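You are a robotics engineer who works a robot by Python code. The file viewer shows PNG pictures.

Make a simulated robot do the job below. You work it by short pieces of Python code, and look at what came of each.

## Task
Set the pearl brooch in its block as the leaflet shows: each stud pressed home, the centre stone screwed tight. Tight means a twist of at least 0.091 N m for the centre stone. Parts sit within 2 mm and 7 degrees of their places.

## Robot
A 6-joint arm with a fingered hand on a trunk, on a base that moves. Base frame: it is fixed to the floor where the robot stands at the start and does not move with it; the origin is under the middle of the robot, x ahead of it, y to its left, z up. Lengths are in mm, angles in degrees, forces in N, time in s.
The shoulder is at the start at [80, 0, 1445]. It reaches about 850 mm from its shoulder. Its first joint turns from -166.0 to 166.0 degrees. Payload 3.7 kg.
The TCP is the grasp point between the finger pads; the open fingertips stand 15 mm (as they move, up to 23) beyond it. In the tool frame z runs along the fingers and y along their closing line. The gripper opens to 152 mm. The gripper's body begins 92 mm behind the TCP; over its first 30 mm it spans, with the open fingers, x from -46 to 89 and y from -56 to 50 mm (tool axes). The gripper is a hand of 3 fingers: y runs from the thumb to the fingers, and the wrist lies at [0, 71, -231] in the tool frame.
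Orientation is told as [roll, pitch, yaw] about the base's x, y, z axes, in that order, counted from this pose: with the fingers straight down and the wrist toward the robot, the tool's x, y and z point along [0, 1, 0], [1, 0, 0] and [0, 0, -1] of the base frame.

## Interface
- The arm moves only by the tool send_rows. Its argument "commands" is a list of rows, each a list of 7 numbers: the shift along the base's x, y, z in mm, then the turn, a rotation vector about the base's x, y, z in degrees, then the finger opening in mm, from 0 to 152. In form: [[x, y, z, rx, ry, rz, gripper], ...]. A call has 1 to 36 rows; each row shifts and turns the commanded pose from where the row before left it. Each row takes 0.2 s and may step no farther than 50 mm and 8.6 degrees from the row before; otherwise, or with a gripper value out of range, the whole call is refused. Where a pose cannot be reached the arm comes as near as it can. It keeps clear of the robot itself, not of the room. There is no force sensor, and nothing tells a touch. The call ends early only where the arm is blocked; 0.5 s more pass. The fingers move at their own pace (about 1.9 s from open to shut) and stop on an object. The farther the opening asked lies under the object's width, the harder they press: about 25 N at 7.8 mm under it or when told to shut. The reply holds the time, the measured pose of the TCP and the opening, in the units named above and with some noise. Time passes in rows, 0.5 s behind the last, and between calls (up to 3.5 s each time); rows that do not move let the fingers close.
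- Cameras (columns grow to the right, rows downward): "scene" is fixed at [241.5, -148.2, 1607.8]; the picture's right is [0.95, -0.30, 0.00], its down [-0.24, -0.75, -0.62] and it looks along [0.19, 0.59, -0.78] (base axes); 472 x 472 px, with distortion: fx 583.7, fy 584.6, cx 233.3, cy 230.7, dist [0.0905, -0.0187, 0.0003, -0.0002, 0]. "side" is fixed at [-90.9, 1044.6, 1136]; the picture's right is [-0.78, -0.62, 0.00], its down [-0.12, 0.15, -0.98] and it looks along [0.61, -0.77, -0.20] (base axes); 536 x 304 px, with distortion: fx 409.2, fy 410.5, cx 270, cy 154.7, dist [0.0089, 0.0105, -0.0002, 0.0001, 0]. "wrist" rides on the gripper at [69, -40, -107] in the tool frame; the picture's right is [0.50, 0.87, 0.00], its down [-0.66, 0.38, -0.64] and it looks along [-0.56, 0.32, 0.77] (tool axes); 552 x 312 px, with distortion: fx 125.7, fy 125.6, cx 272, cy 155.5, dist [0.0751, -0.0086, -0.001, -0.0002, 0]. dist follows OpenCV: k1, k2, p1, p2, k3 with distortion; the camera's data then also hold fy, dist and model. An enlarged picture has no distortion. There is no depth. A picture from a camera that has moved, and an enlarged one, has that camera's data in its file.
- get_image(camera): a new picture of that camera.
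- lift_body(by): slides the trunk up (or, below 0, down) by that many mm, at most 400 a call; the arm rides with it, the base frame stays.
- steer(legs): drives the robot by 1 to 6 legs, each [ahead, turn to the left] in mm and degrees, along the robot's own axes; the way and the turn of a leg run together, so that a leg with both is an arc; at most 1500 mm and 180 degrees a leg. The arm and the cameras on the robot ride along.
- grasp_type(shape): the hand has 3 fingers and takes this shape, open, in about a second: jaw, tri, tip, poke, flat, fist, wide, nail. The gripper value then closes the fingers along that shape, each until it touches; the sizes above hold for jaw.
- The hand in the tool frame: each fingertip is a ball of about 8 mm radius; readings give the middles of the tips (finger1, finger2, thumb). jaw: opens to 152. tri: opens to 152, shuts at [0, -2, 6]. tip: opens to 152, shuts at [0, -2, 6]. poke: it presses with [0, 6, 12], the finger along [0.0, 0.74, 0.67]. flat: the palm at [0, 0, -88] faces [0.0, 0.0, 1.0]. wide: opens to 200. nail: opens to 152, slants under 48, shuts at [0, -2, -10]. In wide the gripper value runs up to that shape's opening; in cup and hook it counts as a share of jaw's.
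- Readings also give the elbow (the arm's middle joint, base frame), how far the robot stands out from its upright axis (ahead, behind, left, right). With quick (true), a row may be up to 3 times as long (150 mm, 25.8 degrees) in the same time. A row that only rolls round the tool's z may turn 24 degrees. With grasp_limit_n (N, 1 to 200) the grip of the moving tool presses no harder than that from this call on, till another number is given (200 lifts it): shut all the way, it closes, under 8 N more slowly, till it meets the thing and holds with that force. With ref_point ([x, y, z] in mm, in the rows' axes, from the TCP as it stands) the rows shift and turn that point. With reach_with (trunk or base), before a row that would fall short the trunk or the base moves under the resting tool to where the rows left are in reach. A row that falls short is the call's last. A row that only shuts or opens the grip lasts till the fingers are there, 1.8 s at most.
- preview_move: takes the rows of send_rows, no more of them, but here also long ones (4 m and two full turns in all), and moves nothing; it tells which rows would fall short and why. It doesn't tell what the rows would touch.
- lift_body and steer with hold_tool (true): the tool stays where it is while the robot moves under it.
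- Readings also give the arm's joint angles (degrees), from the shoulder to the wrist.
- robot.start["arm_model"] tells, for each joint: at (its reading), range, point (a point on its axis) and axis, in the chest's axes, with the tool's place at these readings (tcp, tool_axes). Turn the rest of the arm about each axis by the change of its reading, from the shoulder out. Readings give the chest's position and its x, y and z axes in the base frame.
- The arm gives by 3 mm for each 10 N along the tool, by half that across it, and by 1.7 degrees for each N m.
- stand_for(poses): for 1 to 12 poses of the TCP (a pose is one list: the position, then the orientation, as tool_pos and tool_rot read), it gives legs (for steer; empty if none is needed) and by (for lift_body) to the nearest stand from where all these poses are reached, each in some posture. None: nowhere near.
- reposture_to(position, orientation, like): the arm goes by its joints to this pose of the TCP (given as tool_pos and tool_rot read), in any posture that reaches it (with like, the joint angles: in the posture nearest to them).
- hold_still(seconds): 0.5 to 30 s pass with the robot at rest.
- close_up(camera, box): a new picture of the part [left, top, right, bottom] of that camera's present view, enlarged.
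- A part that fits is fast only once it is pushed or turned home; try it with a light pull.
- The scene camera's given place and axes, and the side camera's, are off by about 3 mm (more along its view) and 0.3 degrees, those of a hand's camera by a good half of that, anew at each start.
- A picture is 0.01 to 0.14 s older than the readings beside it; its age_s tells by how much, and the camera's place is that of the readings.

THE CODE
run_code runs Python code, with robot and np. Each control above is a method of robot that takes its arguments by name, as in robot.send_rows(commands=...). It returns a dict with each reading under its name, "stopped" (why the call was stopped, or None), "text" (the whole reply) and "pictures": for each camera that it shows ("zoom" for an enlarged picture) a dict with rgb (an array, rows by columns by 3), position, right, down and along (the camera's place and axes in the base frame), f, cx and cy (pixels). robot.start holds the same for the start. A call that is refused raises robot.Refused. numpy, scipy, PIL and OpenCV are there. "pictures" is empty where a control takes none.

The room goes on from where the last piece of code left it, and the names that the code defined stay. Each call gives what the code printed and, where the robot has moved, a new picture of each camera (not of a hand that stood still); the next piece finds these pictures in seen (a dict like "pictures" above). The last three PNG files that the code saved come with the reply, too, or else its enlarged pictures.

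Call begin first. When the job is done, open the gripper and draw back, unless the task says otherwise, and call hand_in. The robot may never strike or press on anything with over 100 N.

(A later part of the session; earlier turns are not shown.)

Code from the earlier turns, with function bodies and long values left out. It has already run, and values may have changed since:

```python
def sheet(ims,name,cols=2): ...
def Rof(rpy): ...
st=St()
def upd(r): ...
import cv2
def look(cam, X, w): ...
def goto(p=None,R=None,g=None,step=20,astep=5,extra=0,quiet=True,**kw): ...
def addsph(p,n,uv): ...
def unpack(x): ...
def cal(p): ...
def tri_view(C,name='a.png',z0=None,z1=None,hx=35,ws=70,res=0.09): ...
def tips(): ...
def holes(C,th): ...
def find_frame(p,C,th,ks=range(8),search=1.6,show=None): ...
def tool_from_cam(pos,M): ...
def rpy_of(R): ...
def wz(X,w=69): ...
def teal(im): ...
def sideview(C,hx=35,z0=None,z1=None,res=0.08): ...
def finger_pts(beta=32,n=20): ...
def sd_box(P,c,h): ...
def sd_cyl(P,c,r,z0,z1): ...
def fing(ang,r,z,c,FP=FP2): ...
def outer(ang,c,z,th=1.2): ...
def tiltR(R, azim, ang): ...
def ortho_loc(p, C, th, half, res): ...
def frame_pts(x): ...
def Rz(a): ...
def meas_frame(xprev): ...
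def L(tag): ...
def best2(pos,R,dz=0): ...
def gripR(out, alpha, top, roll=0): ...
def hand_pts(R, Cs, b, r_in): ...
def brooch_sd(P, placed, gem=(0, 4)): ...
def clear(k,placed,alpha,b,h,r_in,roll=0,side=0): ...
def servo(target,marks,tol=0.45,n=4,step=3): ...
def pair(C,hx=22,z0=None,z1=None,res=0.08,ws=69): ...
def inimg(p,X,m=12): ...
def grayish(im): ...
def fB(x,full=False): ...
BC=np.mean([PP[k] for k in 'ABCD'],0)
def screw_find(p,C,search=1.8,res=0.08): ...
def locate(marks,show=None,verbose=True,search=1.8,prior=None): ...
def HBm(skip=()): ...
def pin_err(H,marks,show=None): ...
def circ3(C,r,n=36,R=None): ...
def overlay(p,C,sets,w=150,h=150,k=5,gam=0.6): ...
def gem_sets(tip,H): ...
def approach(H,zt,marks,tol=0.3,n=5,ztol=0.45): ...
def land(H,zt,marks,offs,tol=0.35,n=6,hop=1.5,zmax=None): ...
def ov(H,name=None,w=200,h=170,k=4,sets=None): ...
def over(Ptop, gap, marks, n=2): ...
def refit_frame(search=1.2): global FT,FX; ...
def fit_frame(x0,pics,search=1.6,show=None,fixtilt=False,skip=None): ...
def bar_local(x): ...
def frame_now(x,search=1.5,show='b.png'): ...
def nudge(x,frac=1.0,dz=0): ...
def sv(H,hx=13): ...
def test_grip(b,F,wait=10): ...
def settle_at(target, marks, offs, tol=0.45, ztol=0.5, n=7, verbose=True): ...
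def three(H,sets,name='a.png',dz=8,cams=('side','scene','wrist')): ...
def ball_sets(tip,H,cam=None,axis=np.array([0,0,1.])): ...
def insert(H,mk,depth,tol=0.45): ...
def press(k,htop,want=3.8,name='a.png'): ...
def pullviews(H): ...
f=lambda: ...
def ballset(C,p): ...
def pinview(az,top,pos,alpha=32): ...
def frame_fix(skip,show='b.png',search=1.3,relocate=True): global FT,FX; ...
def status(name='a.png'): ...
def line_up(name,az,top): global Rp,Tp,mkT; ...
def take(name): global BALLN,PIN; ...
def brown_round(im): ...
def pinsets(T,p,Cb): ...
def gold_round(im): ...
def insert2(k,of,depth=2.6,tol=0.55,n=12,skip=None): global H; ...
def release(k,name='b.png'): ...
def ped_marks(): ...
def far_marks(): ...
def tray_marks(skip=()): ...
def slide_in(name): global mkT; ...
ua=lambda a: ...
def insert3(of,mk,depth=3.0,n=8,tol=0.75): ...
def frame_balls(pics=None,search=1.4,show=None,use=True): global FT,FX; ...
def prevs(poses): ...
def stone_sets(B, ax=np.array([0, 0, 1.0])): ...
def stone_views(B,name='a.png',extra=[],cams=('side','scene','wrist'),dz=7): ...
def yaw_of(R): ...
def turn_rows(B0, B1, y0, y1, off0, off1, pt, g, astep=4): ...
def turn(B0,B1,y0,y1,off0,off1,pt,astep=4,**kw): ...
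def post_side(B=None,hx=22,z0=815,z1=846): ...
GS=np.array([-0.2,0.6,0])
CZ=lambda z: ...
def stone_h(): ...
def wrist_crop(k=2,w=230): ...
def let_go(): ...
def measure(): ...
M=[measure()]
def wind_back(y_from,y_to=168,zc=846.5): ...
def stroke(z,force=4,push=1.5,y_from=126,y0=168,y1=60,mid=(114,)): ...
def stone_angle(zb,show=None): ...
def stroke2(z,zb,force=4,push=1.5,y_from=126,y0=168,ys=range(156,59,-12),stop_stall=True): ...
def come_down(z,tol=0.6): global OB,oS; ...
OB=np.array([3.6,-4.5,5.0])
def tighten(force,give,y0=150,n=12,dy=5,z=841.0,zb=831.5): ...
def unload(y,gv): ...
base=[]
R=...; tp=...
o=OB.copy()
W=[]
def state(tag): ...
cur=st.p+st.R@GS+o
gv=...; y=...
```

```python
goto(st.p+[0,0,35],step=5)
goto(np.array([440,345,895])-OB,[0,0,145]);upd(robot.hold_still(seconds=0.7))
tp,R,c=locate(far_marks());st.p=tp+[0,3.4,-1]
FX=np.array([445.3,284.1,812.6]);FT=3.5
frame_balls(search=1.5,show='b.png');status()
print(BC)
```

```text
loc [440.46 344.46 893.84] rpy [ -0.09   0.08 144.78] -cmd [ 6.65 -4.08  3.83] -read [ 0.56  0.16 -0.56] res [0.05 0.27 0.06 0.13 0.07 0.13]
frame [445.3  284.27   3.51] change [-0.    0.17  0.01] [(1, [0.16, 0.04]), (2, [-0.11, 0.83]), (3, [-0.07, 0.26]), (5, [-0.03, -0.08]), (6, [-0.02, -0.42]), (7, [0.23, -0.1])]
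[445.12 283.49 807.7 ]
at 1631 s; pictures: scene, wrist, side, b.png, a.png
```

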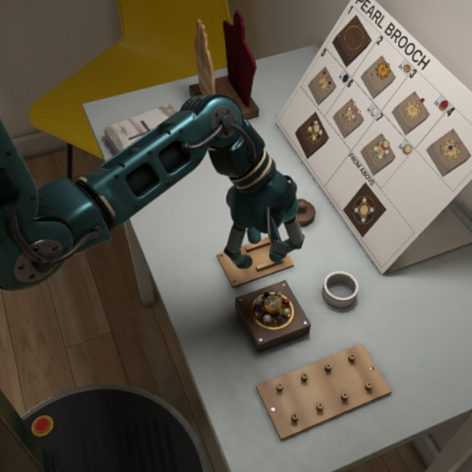

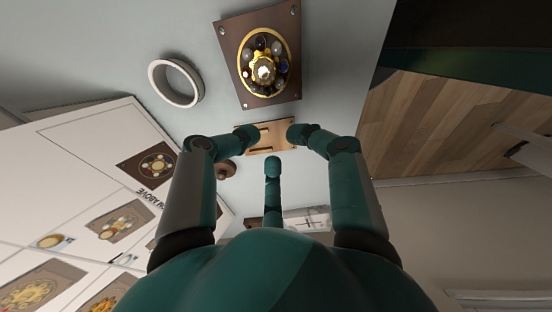

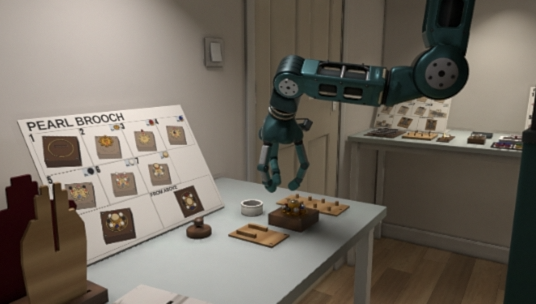

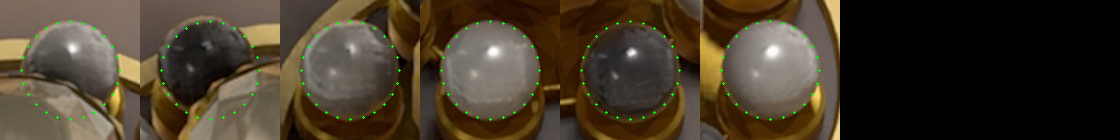

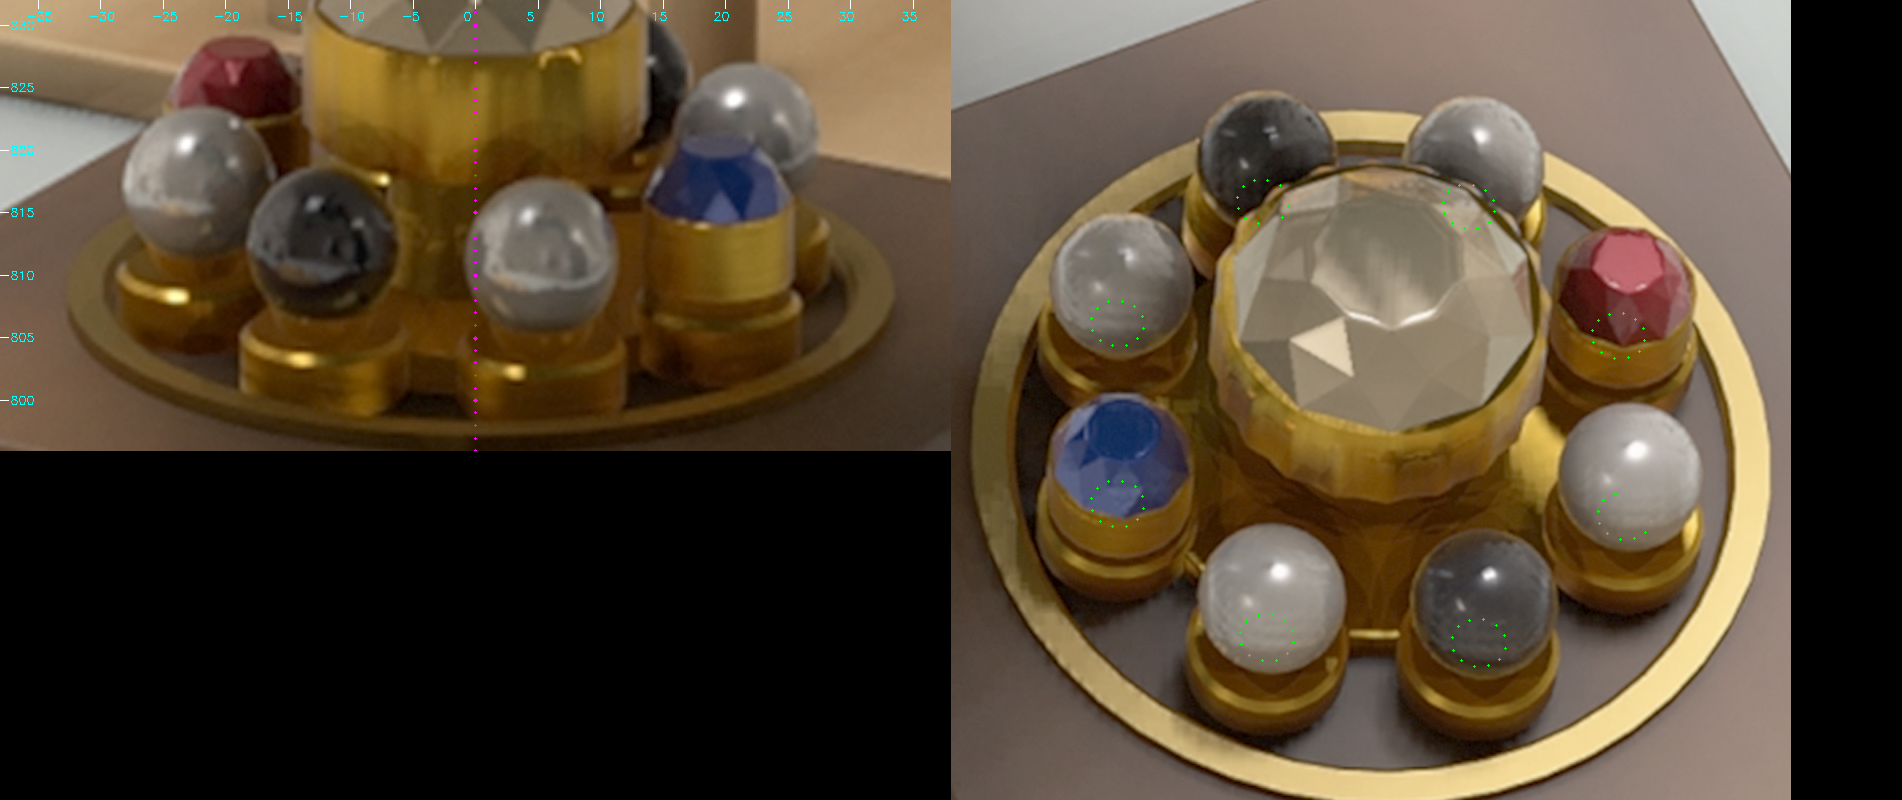

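```python
goto(st.p+[0,0,50],step=10)
goto(g=152,extra=2,grasp_limit_n=200)
prevs([(np.array([400,400,975]),Rof([0,0,140]))])
goto([400,400,975],[0,0,140]);upd(robot.hold_still(seconds=2.0));print(st.r['text'])
now=robot.get_image(camera='scene')['pictures']['scene'];s0=robot.start['pictures']['scene']
nowS=robot.get_image(camera='side')['pictures']['side'];s1=robot.start['pictures']['side']
sheet([cv2.resize(np.asarray(p['rgb']).astype(np.uint8),None,fx=1.7,fy=1.7,interpolation=cv2.INTER_CUBIC) for p in (s0,now)],'b.png',2)
sheet([cv2.resize(np.asarray(p['rgb']).astype(np.uint8),None,fx=1.6,fy=1.6,interpolation=cv2.INTER_CUBIC) for p in (s1,nowS)],'c.png',2)
zc=cal(look('scene',FX,60))
sheet([sideview(FX,40,795,845,0.085),overlay(zc,FX+[0,0,8],[],w=400,h=380,k=2)],'a.png',2)
```

```text
every row is in reach
fingertips at the last pose, as now bent (base frame): [[320.0, 368.0, 971.0], [414.0, 480.0, 971.0], [465.0, 342.0, 971.0]]
time_s: 1638.0
tool_pos: [399.4, 396.1, 973.5]
tool_rot: [-0.2, 0.0, 140.0]
opening: 151.7
shape: tip
fingertips: [[73.9, 42.0, 6.1], [-72.8, 41.9, 6.9], [0.4, -84.9, 6.0]]
joint angles: [-41.0, -1.8, 0.0, 115.6, -40.0, -101.6, -113.2]
elbow: [151.7, 280.0, 1131.0]
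trunk travel left (down, up): [-834.0, 6.0]
robot x, y, heading: [53.2, 264.4, -1.6]
stands out: [424.0, 268.0, 304.0, 304.0]
chest position: [51.7, 266.6, 1473.3]
chest axes: [[0.9997, -0.0252, 0.0], [0.0252, 0.9997, 0.0], [0.0, 0.0, 1.0]]
at 1638 s; pictures: scene, wrist, side, b.png, c.png, a.png
```

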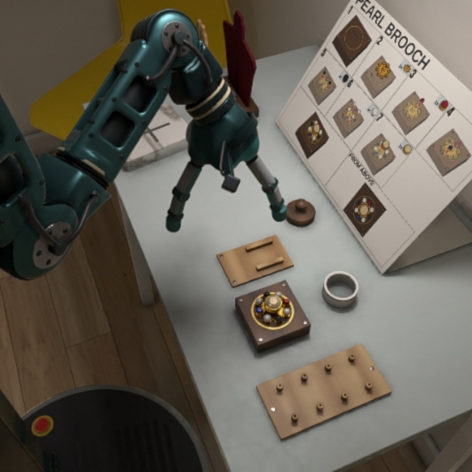

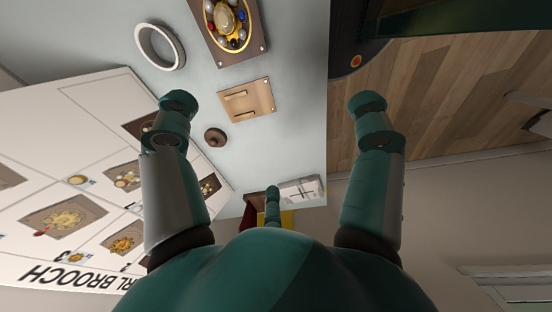

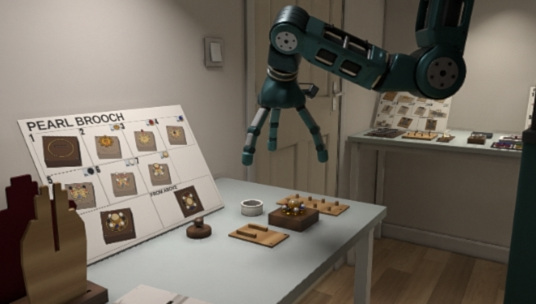

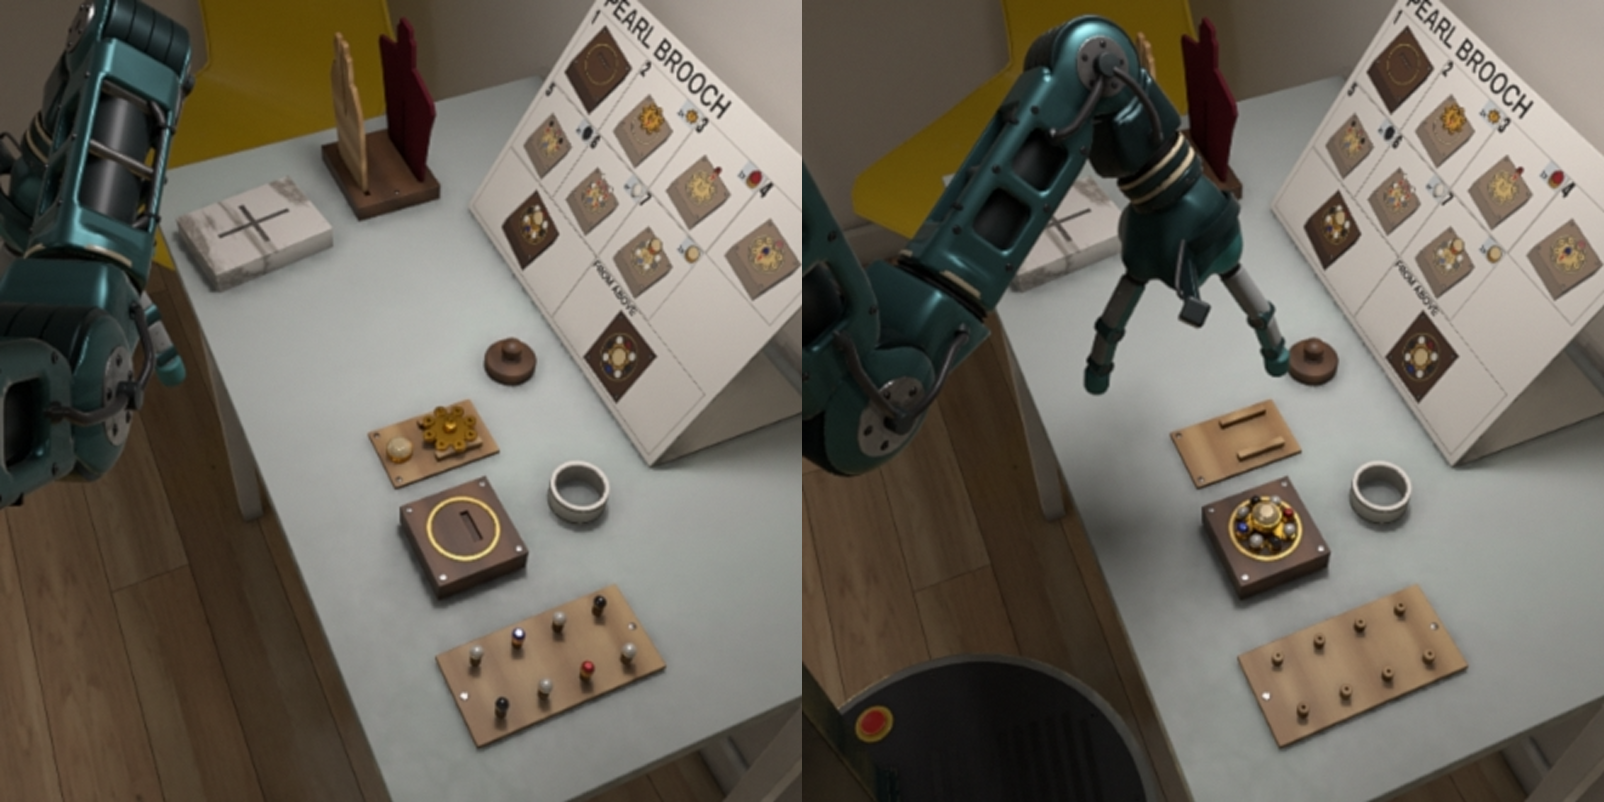

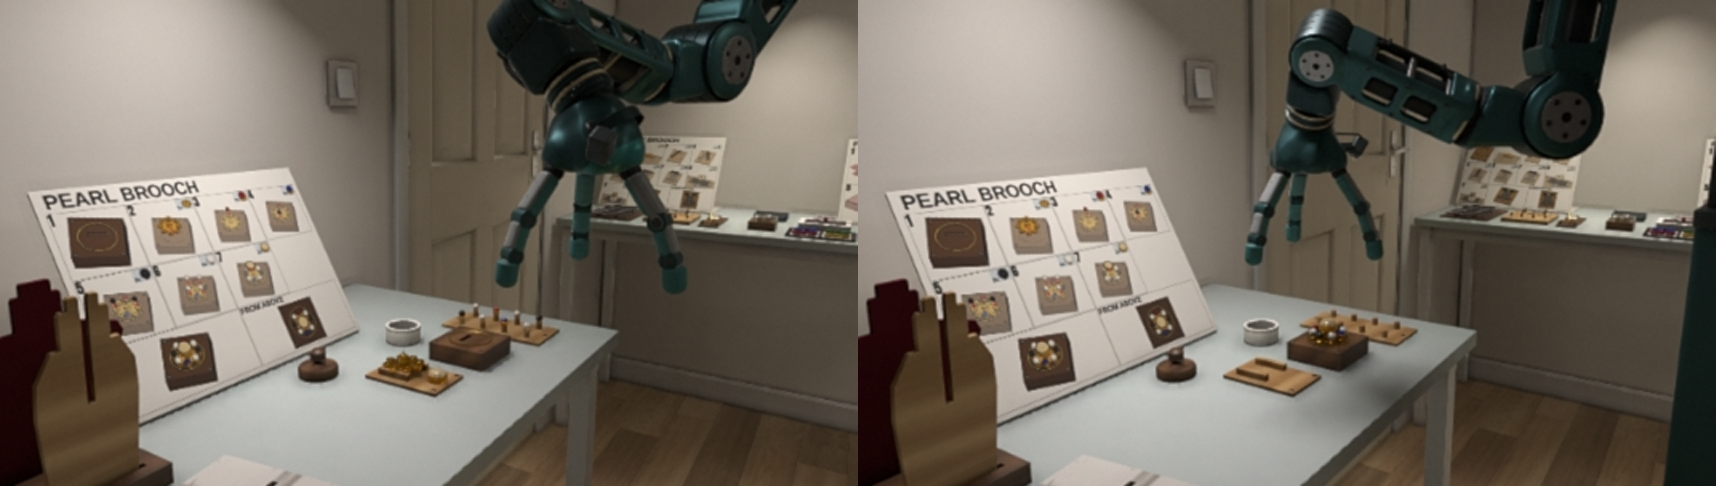

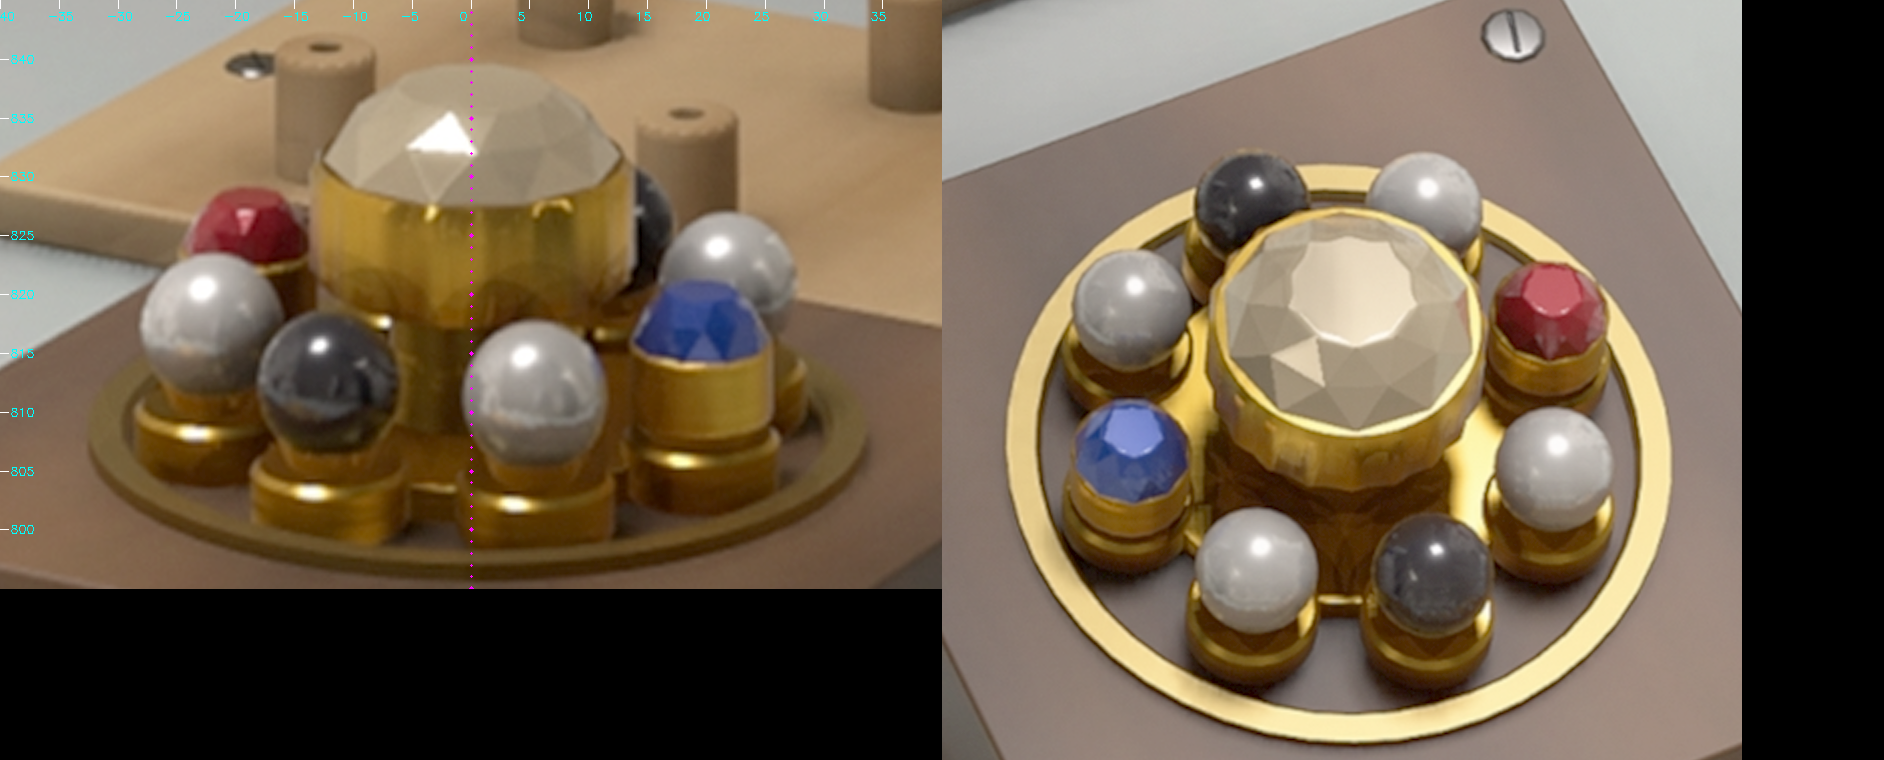

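Request:
hand_in()

```text
Handed in.
```

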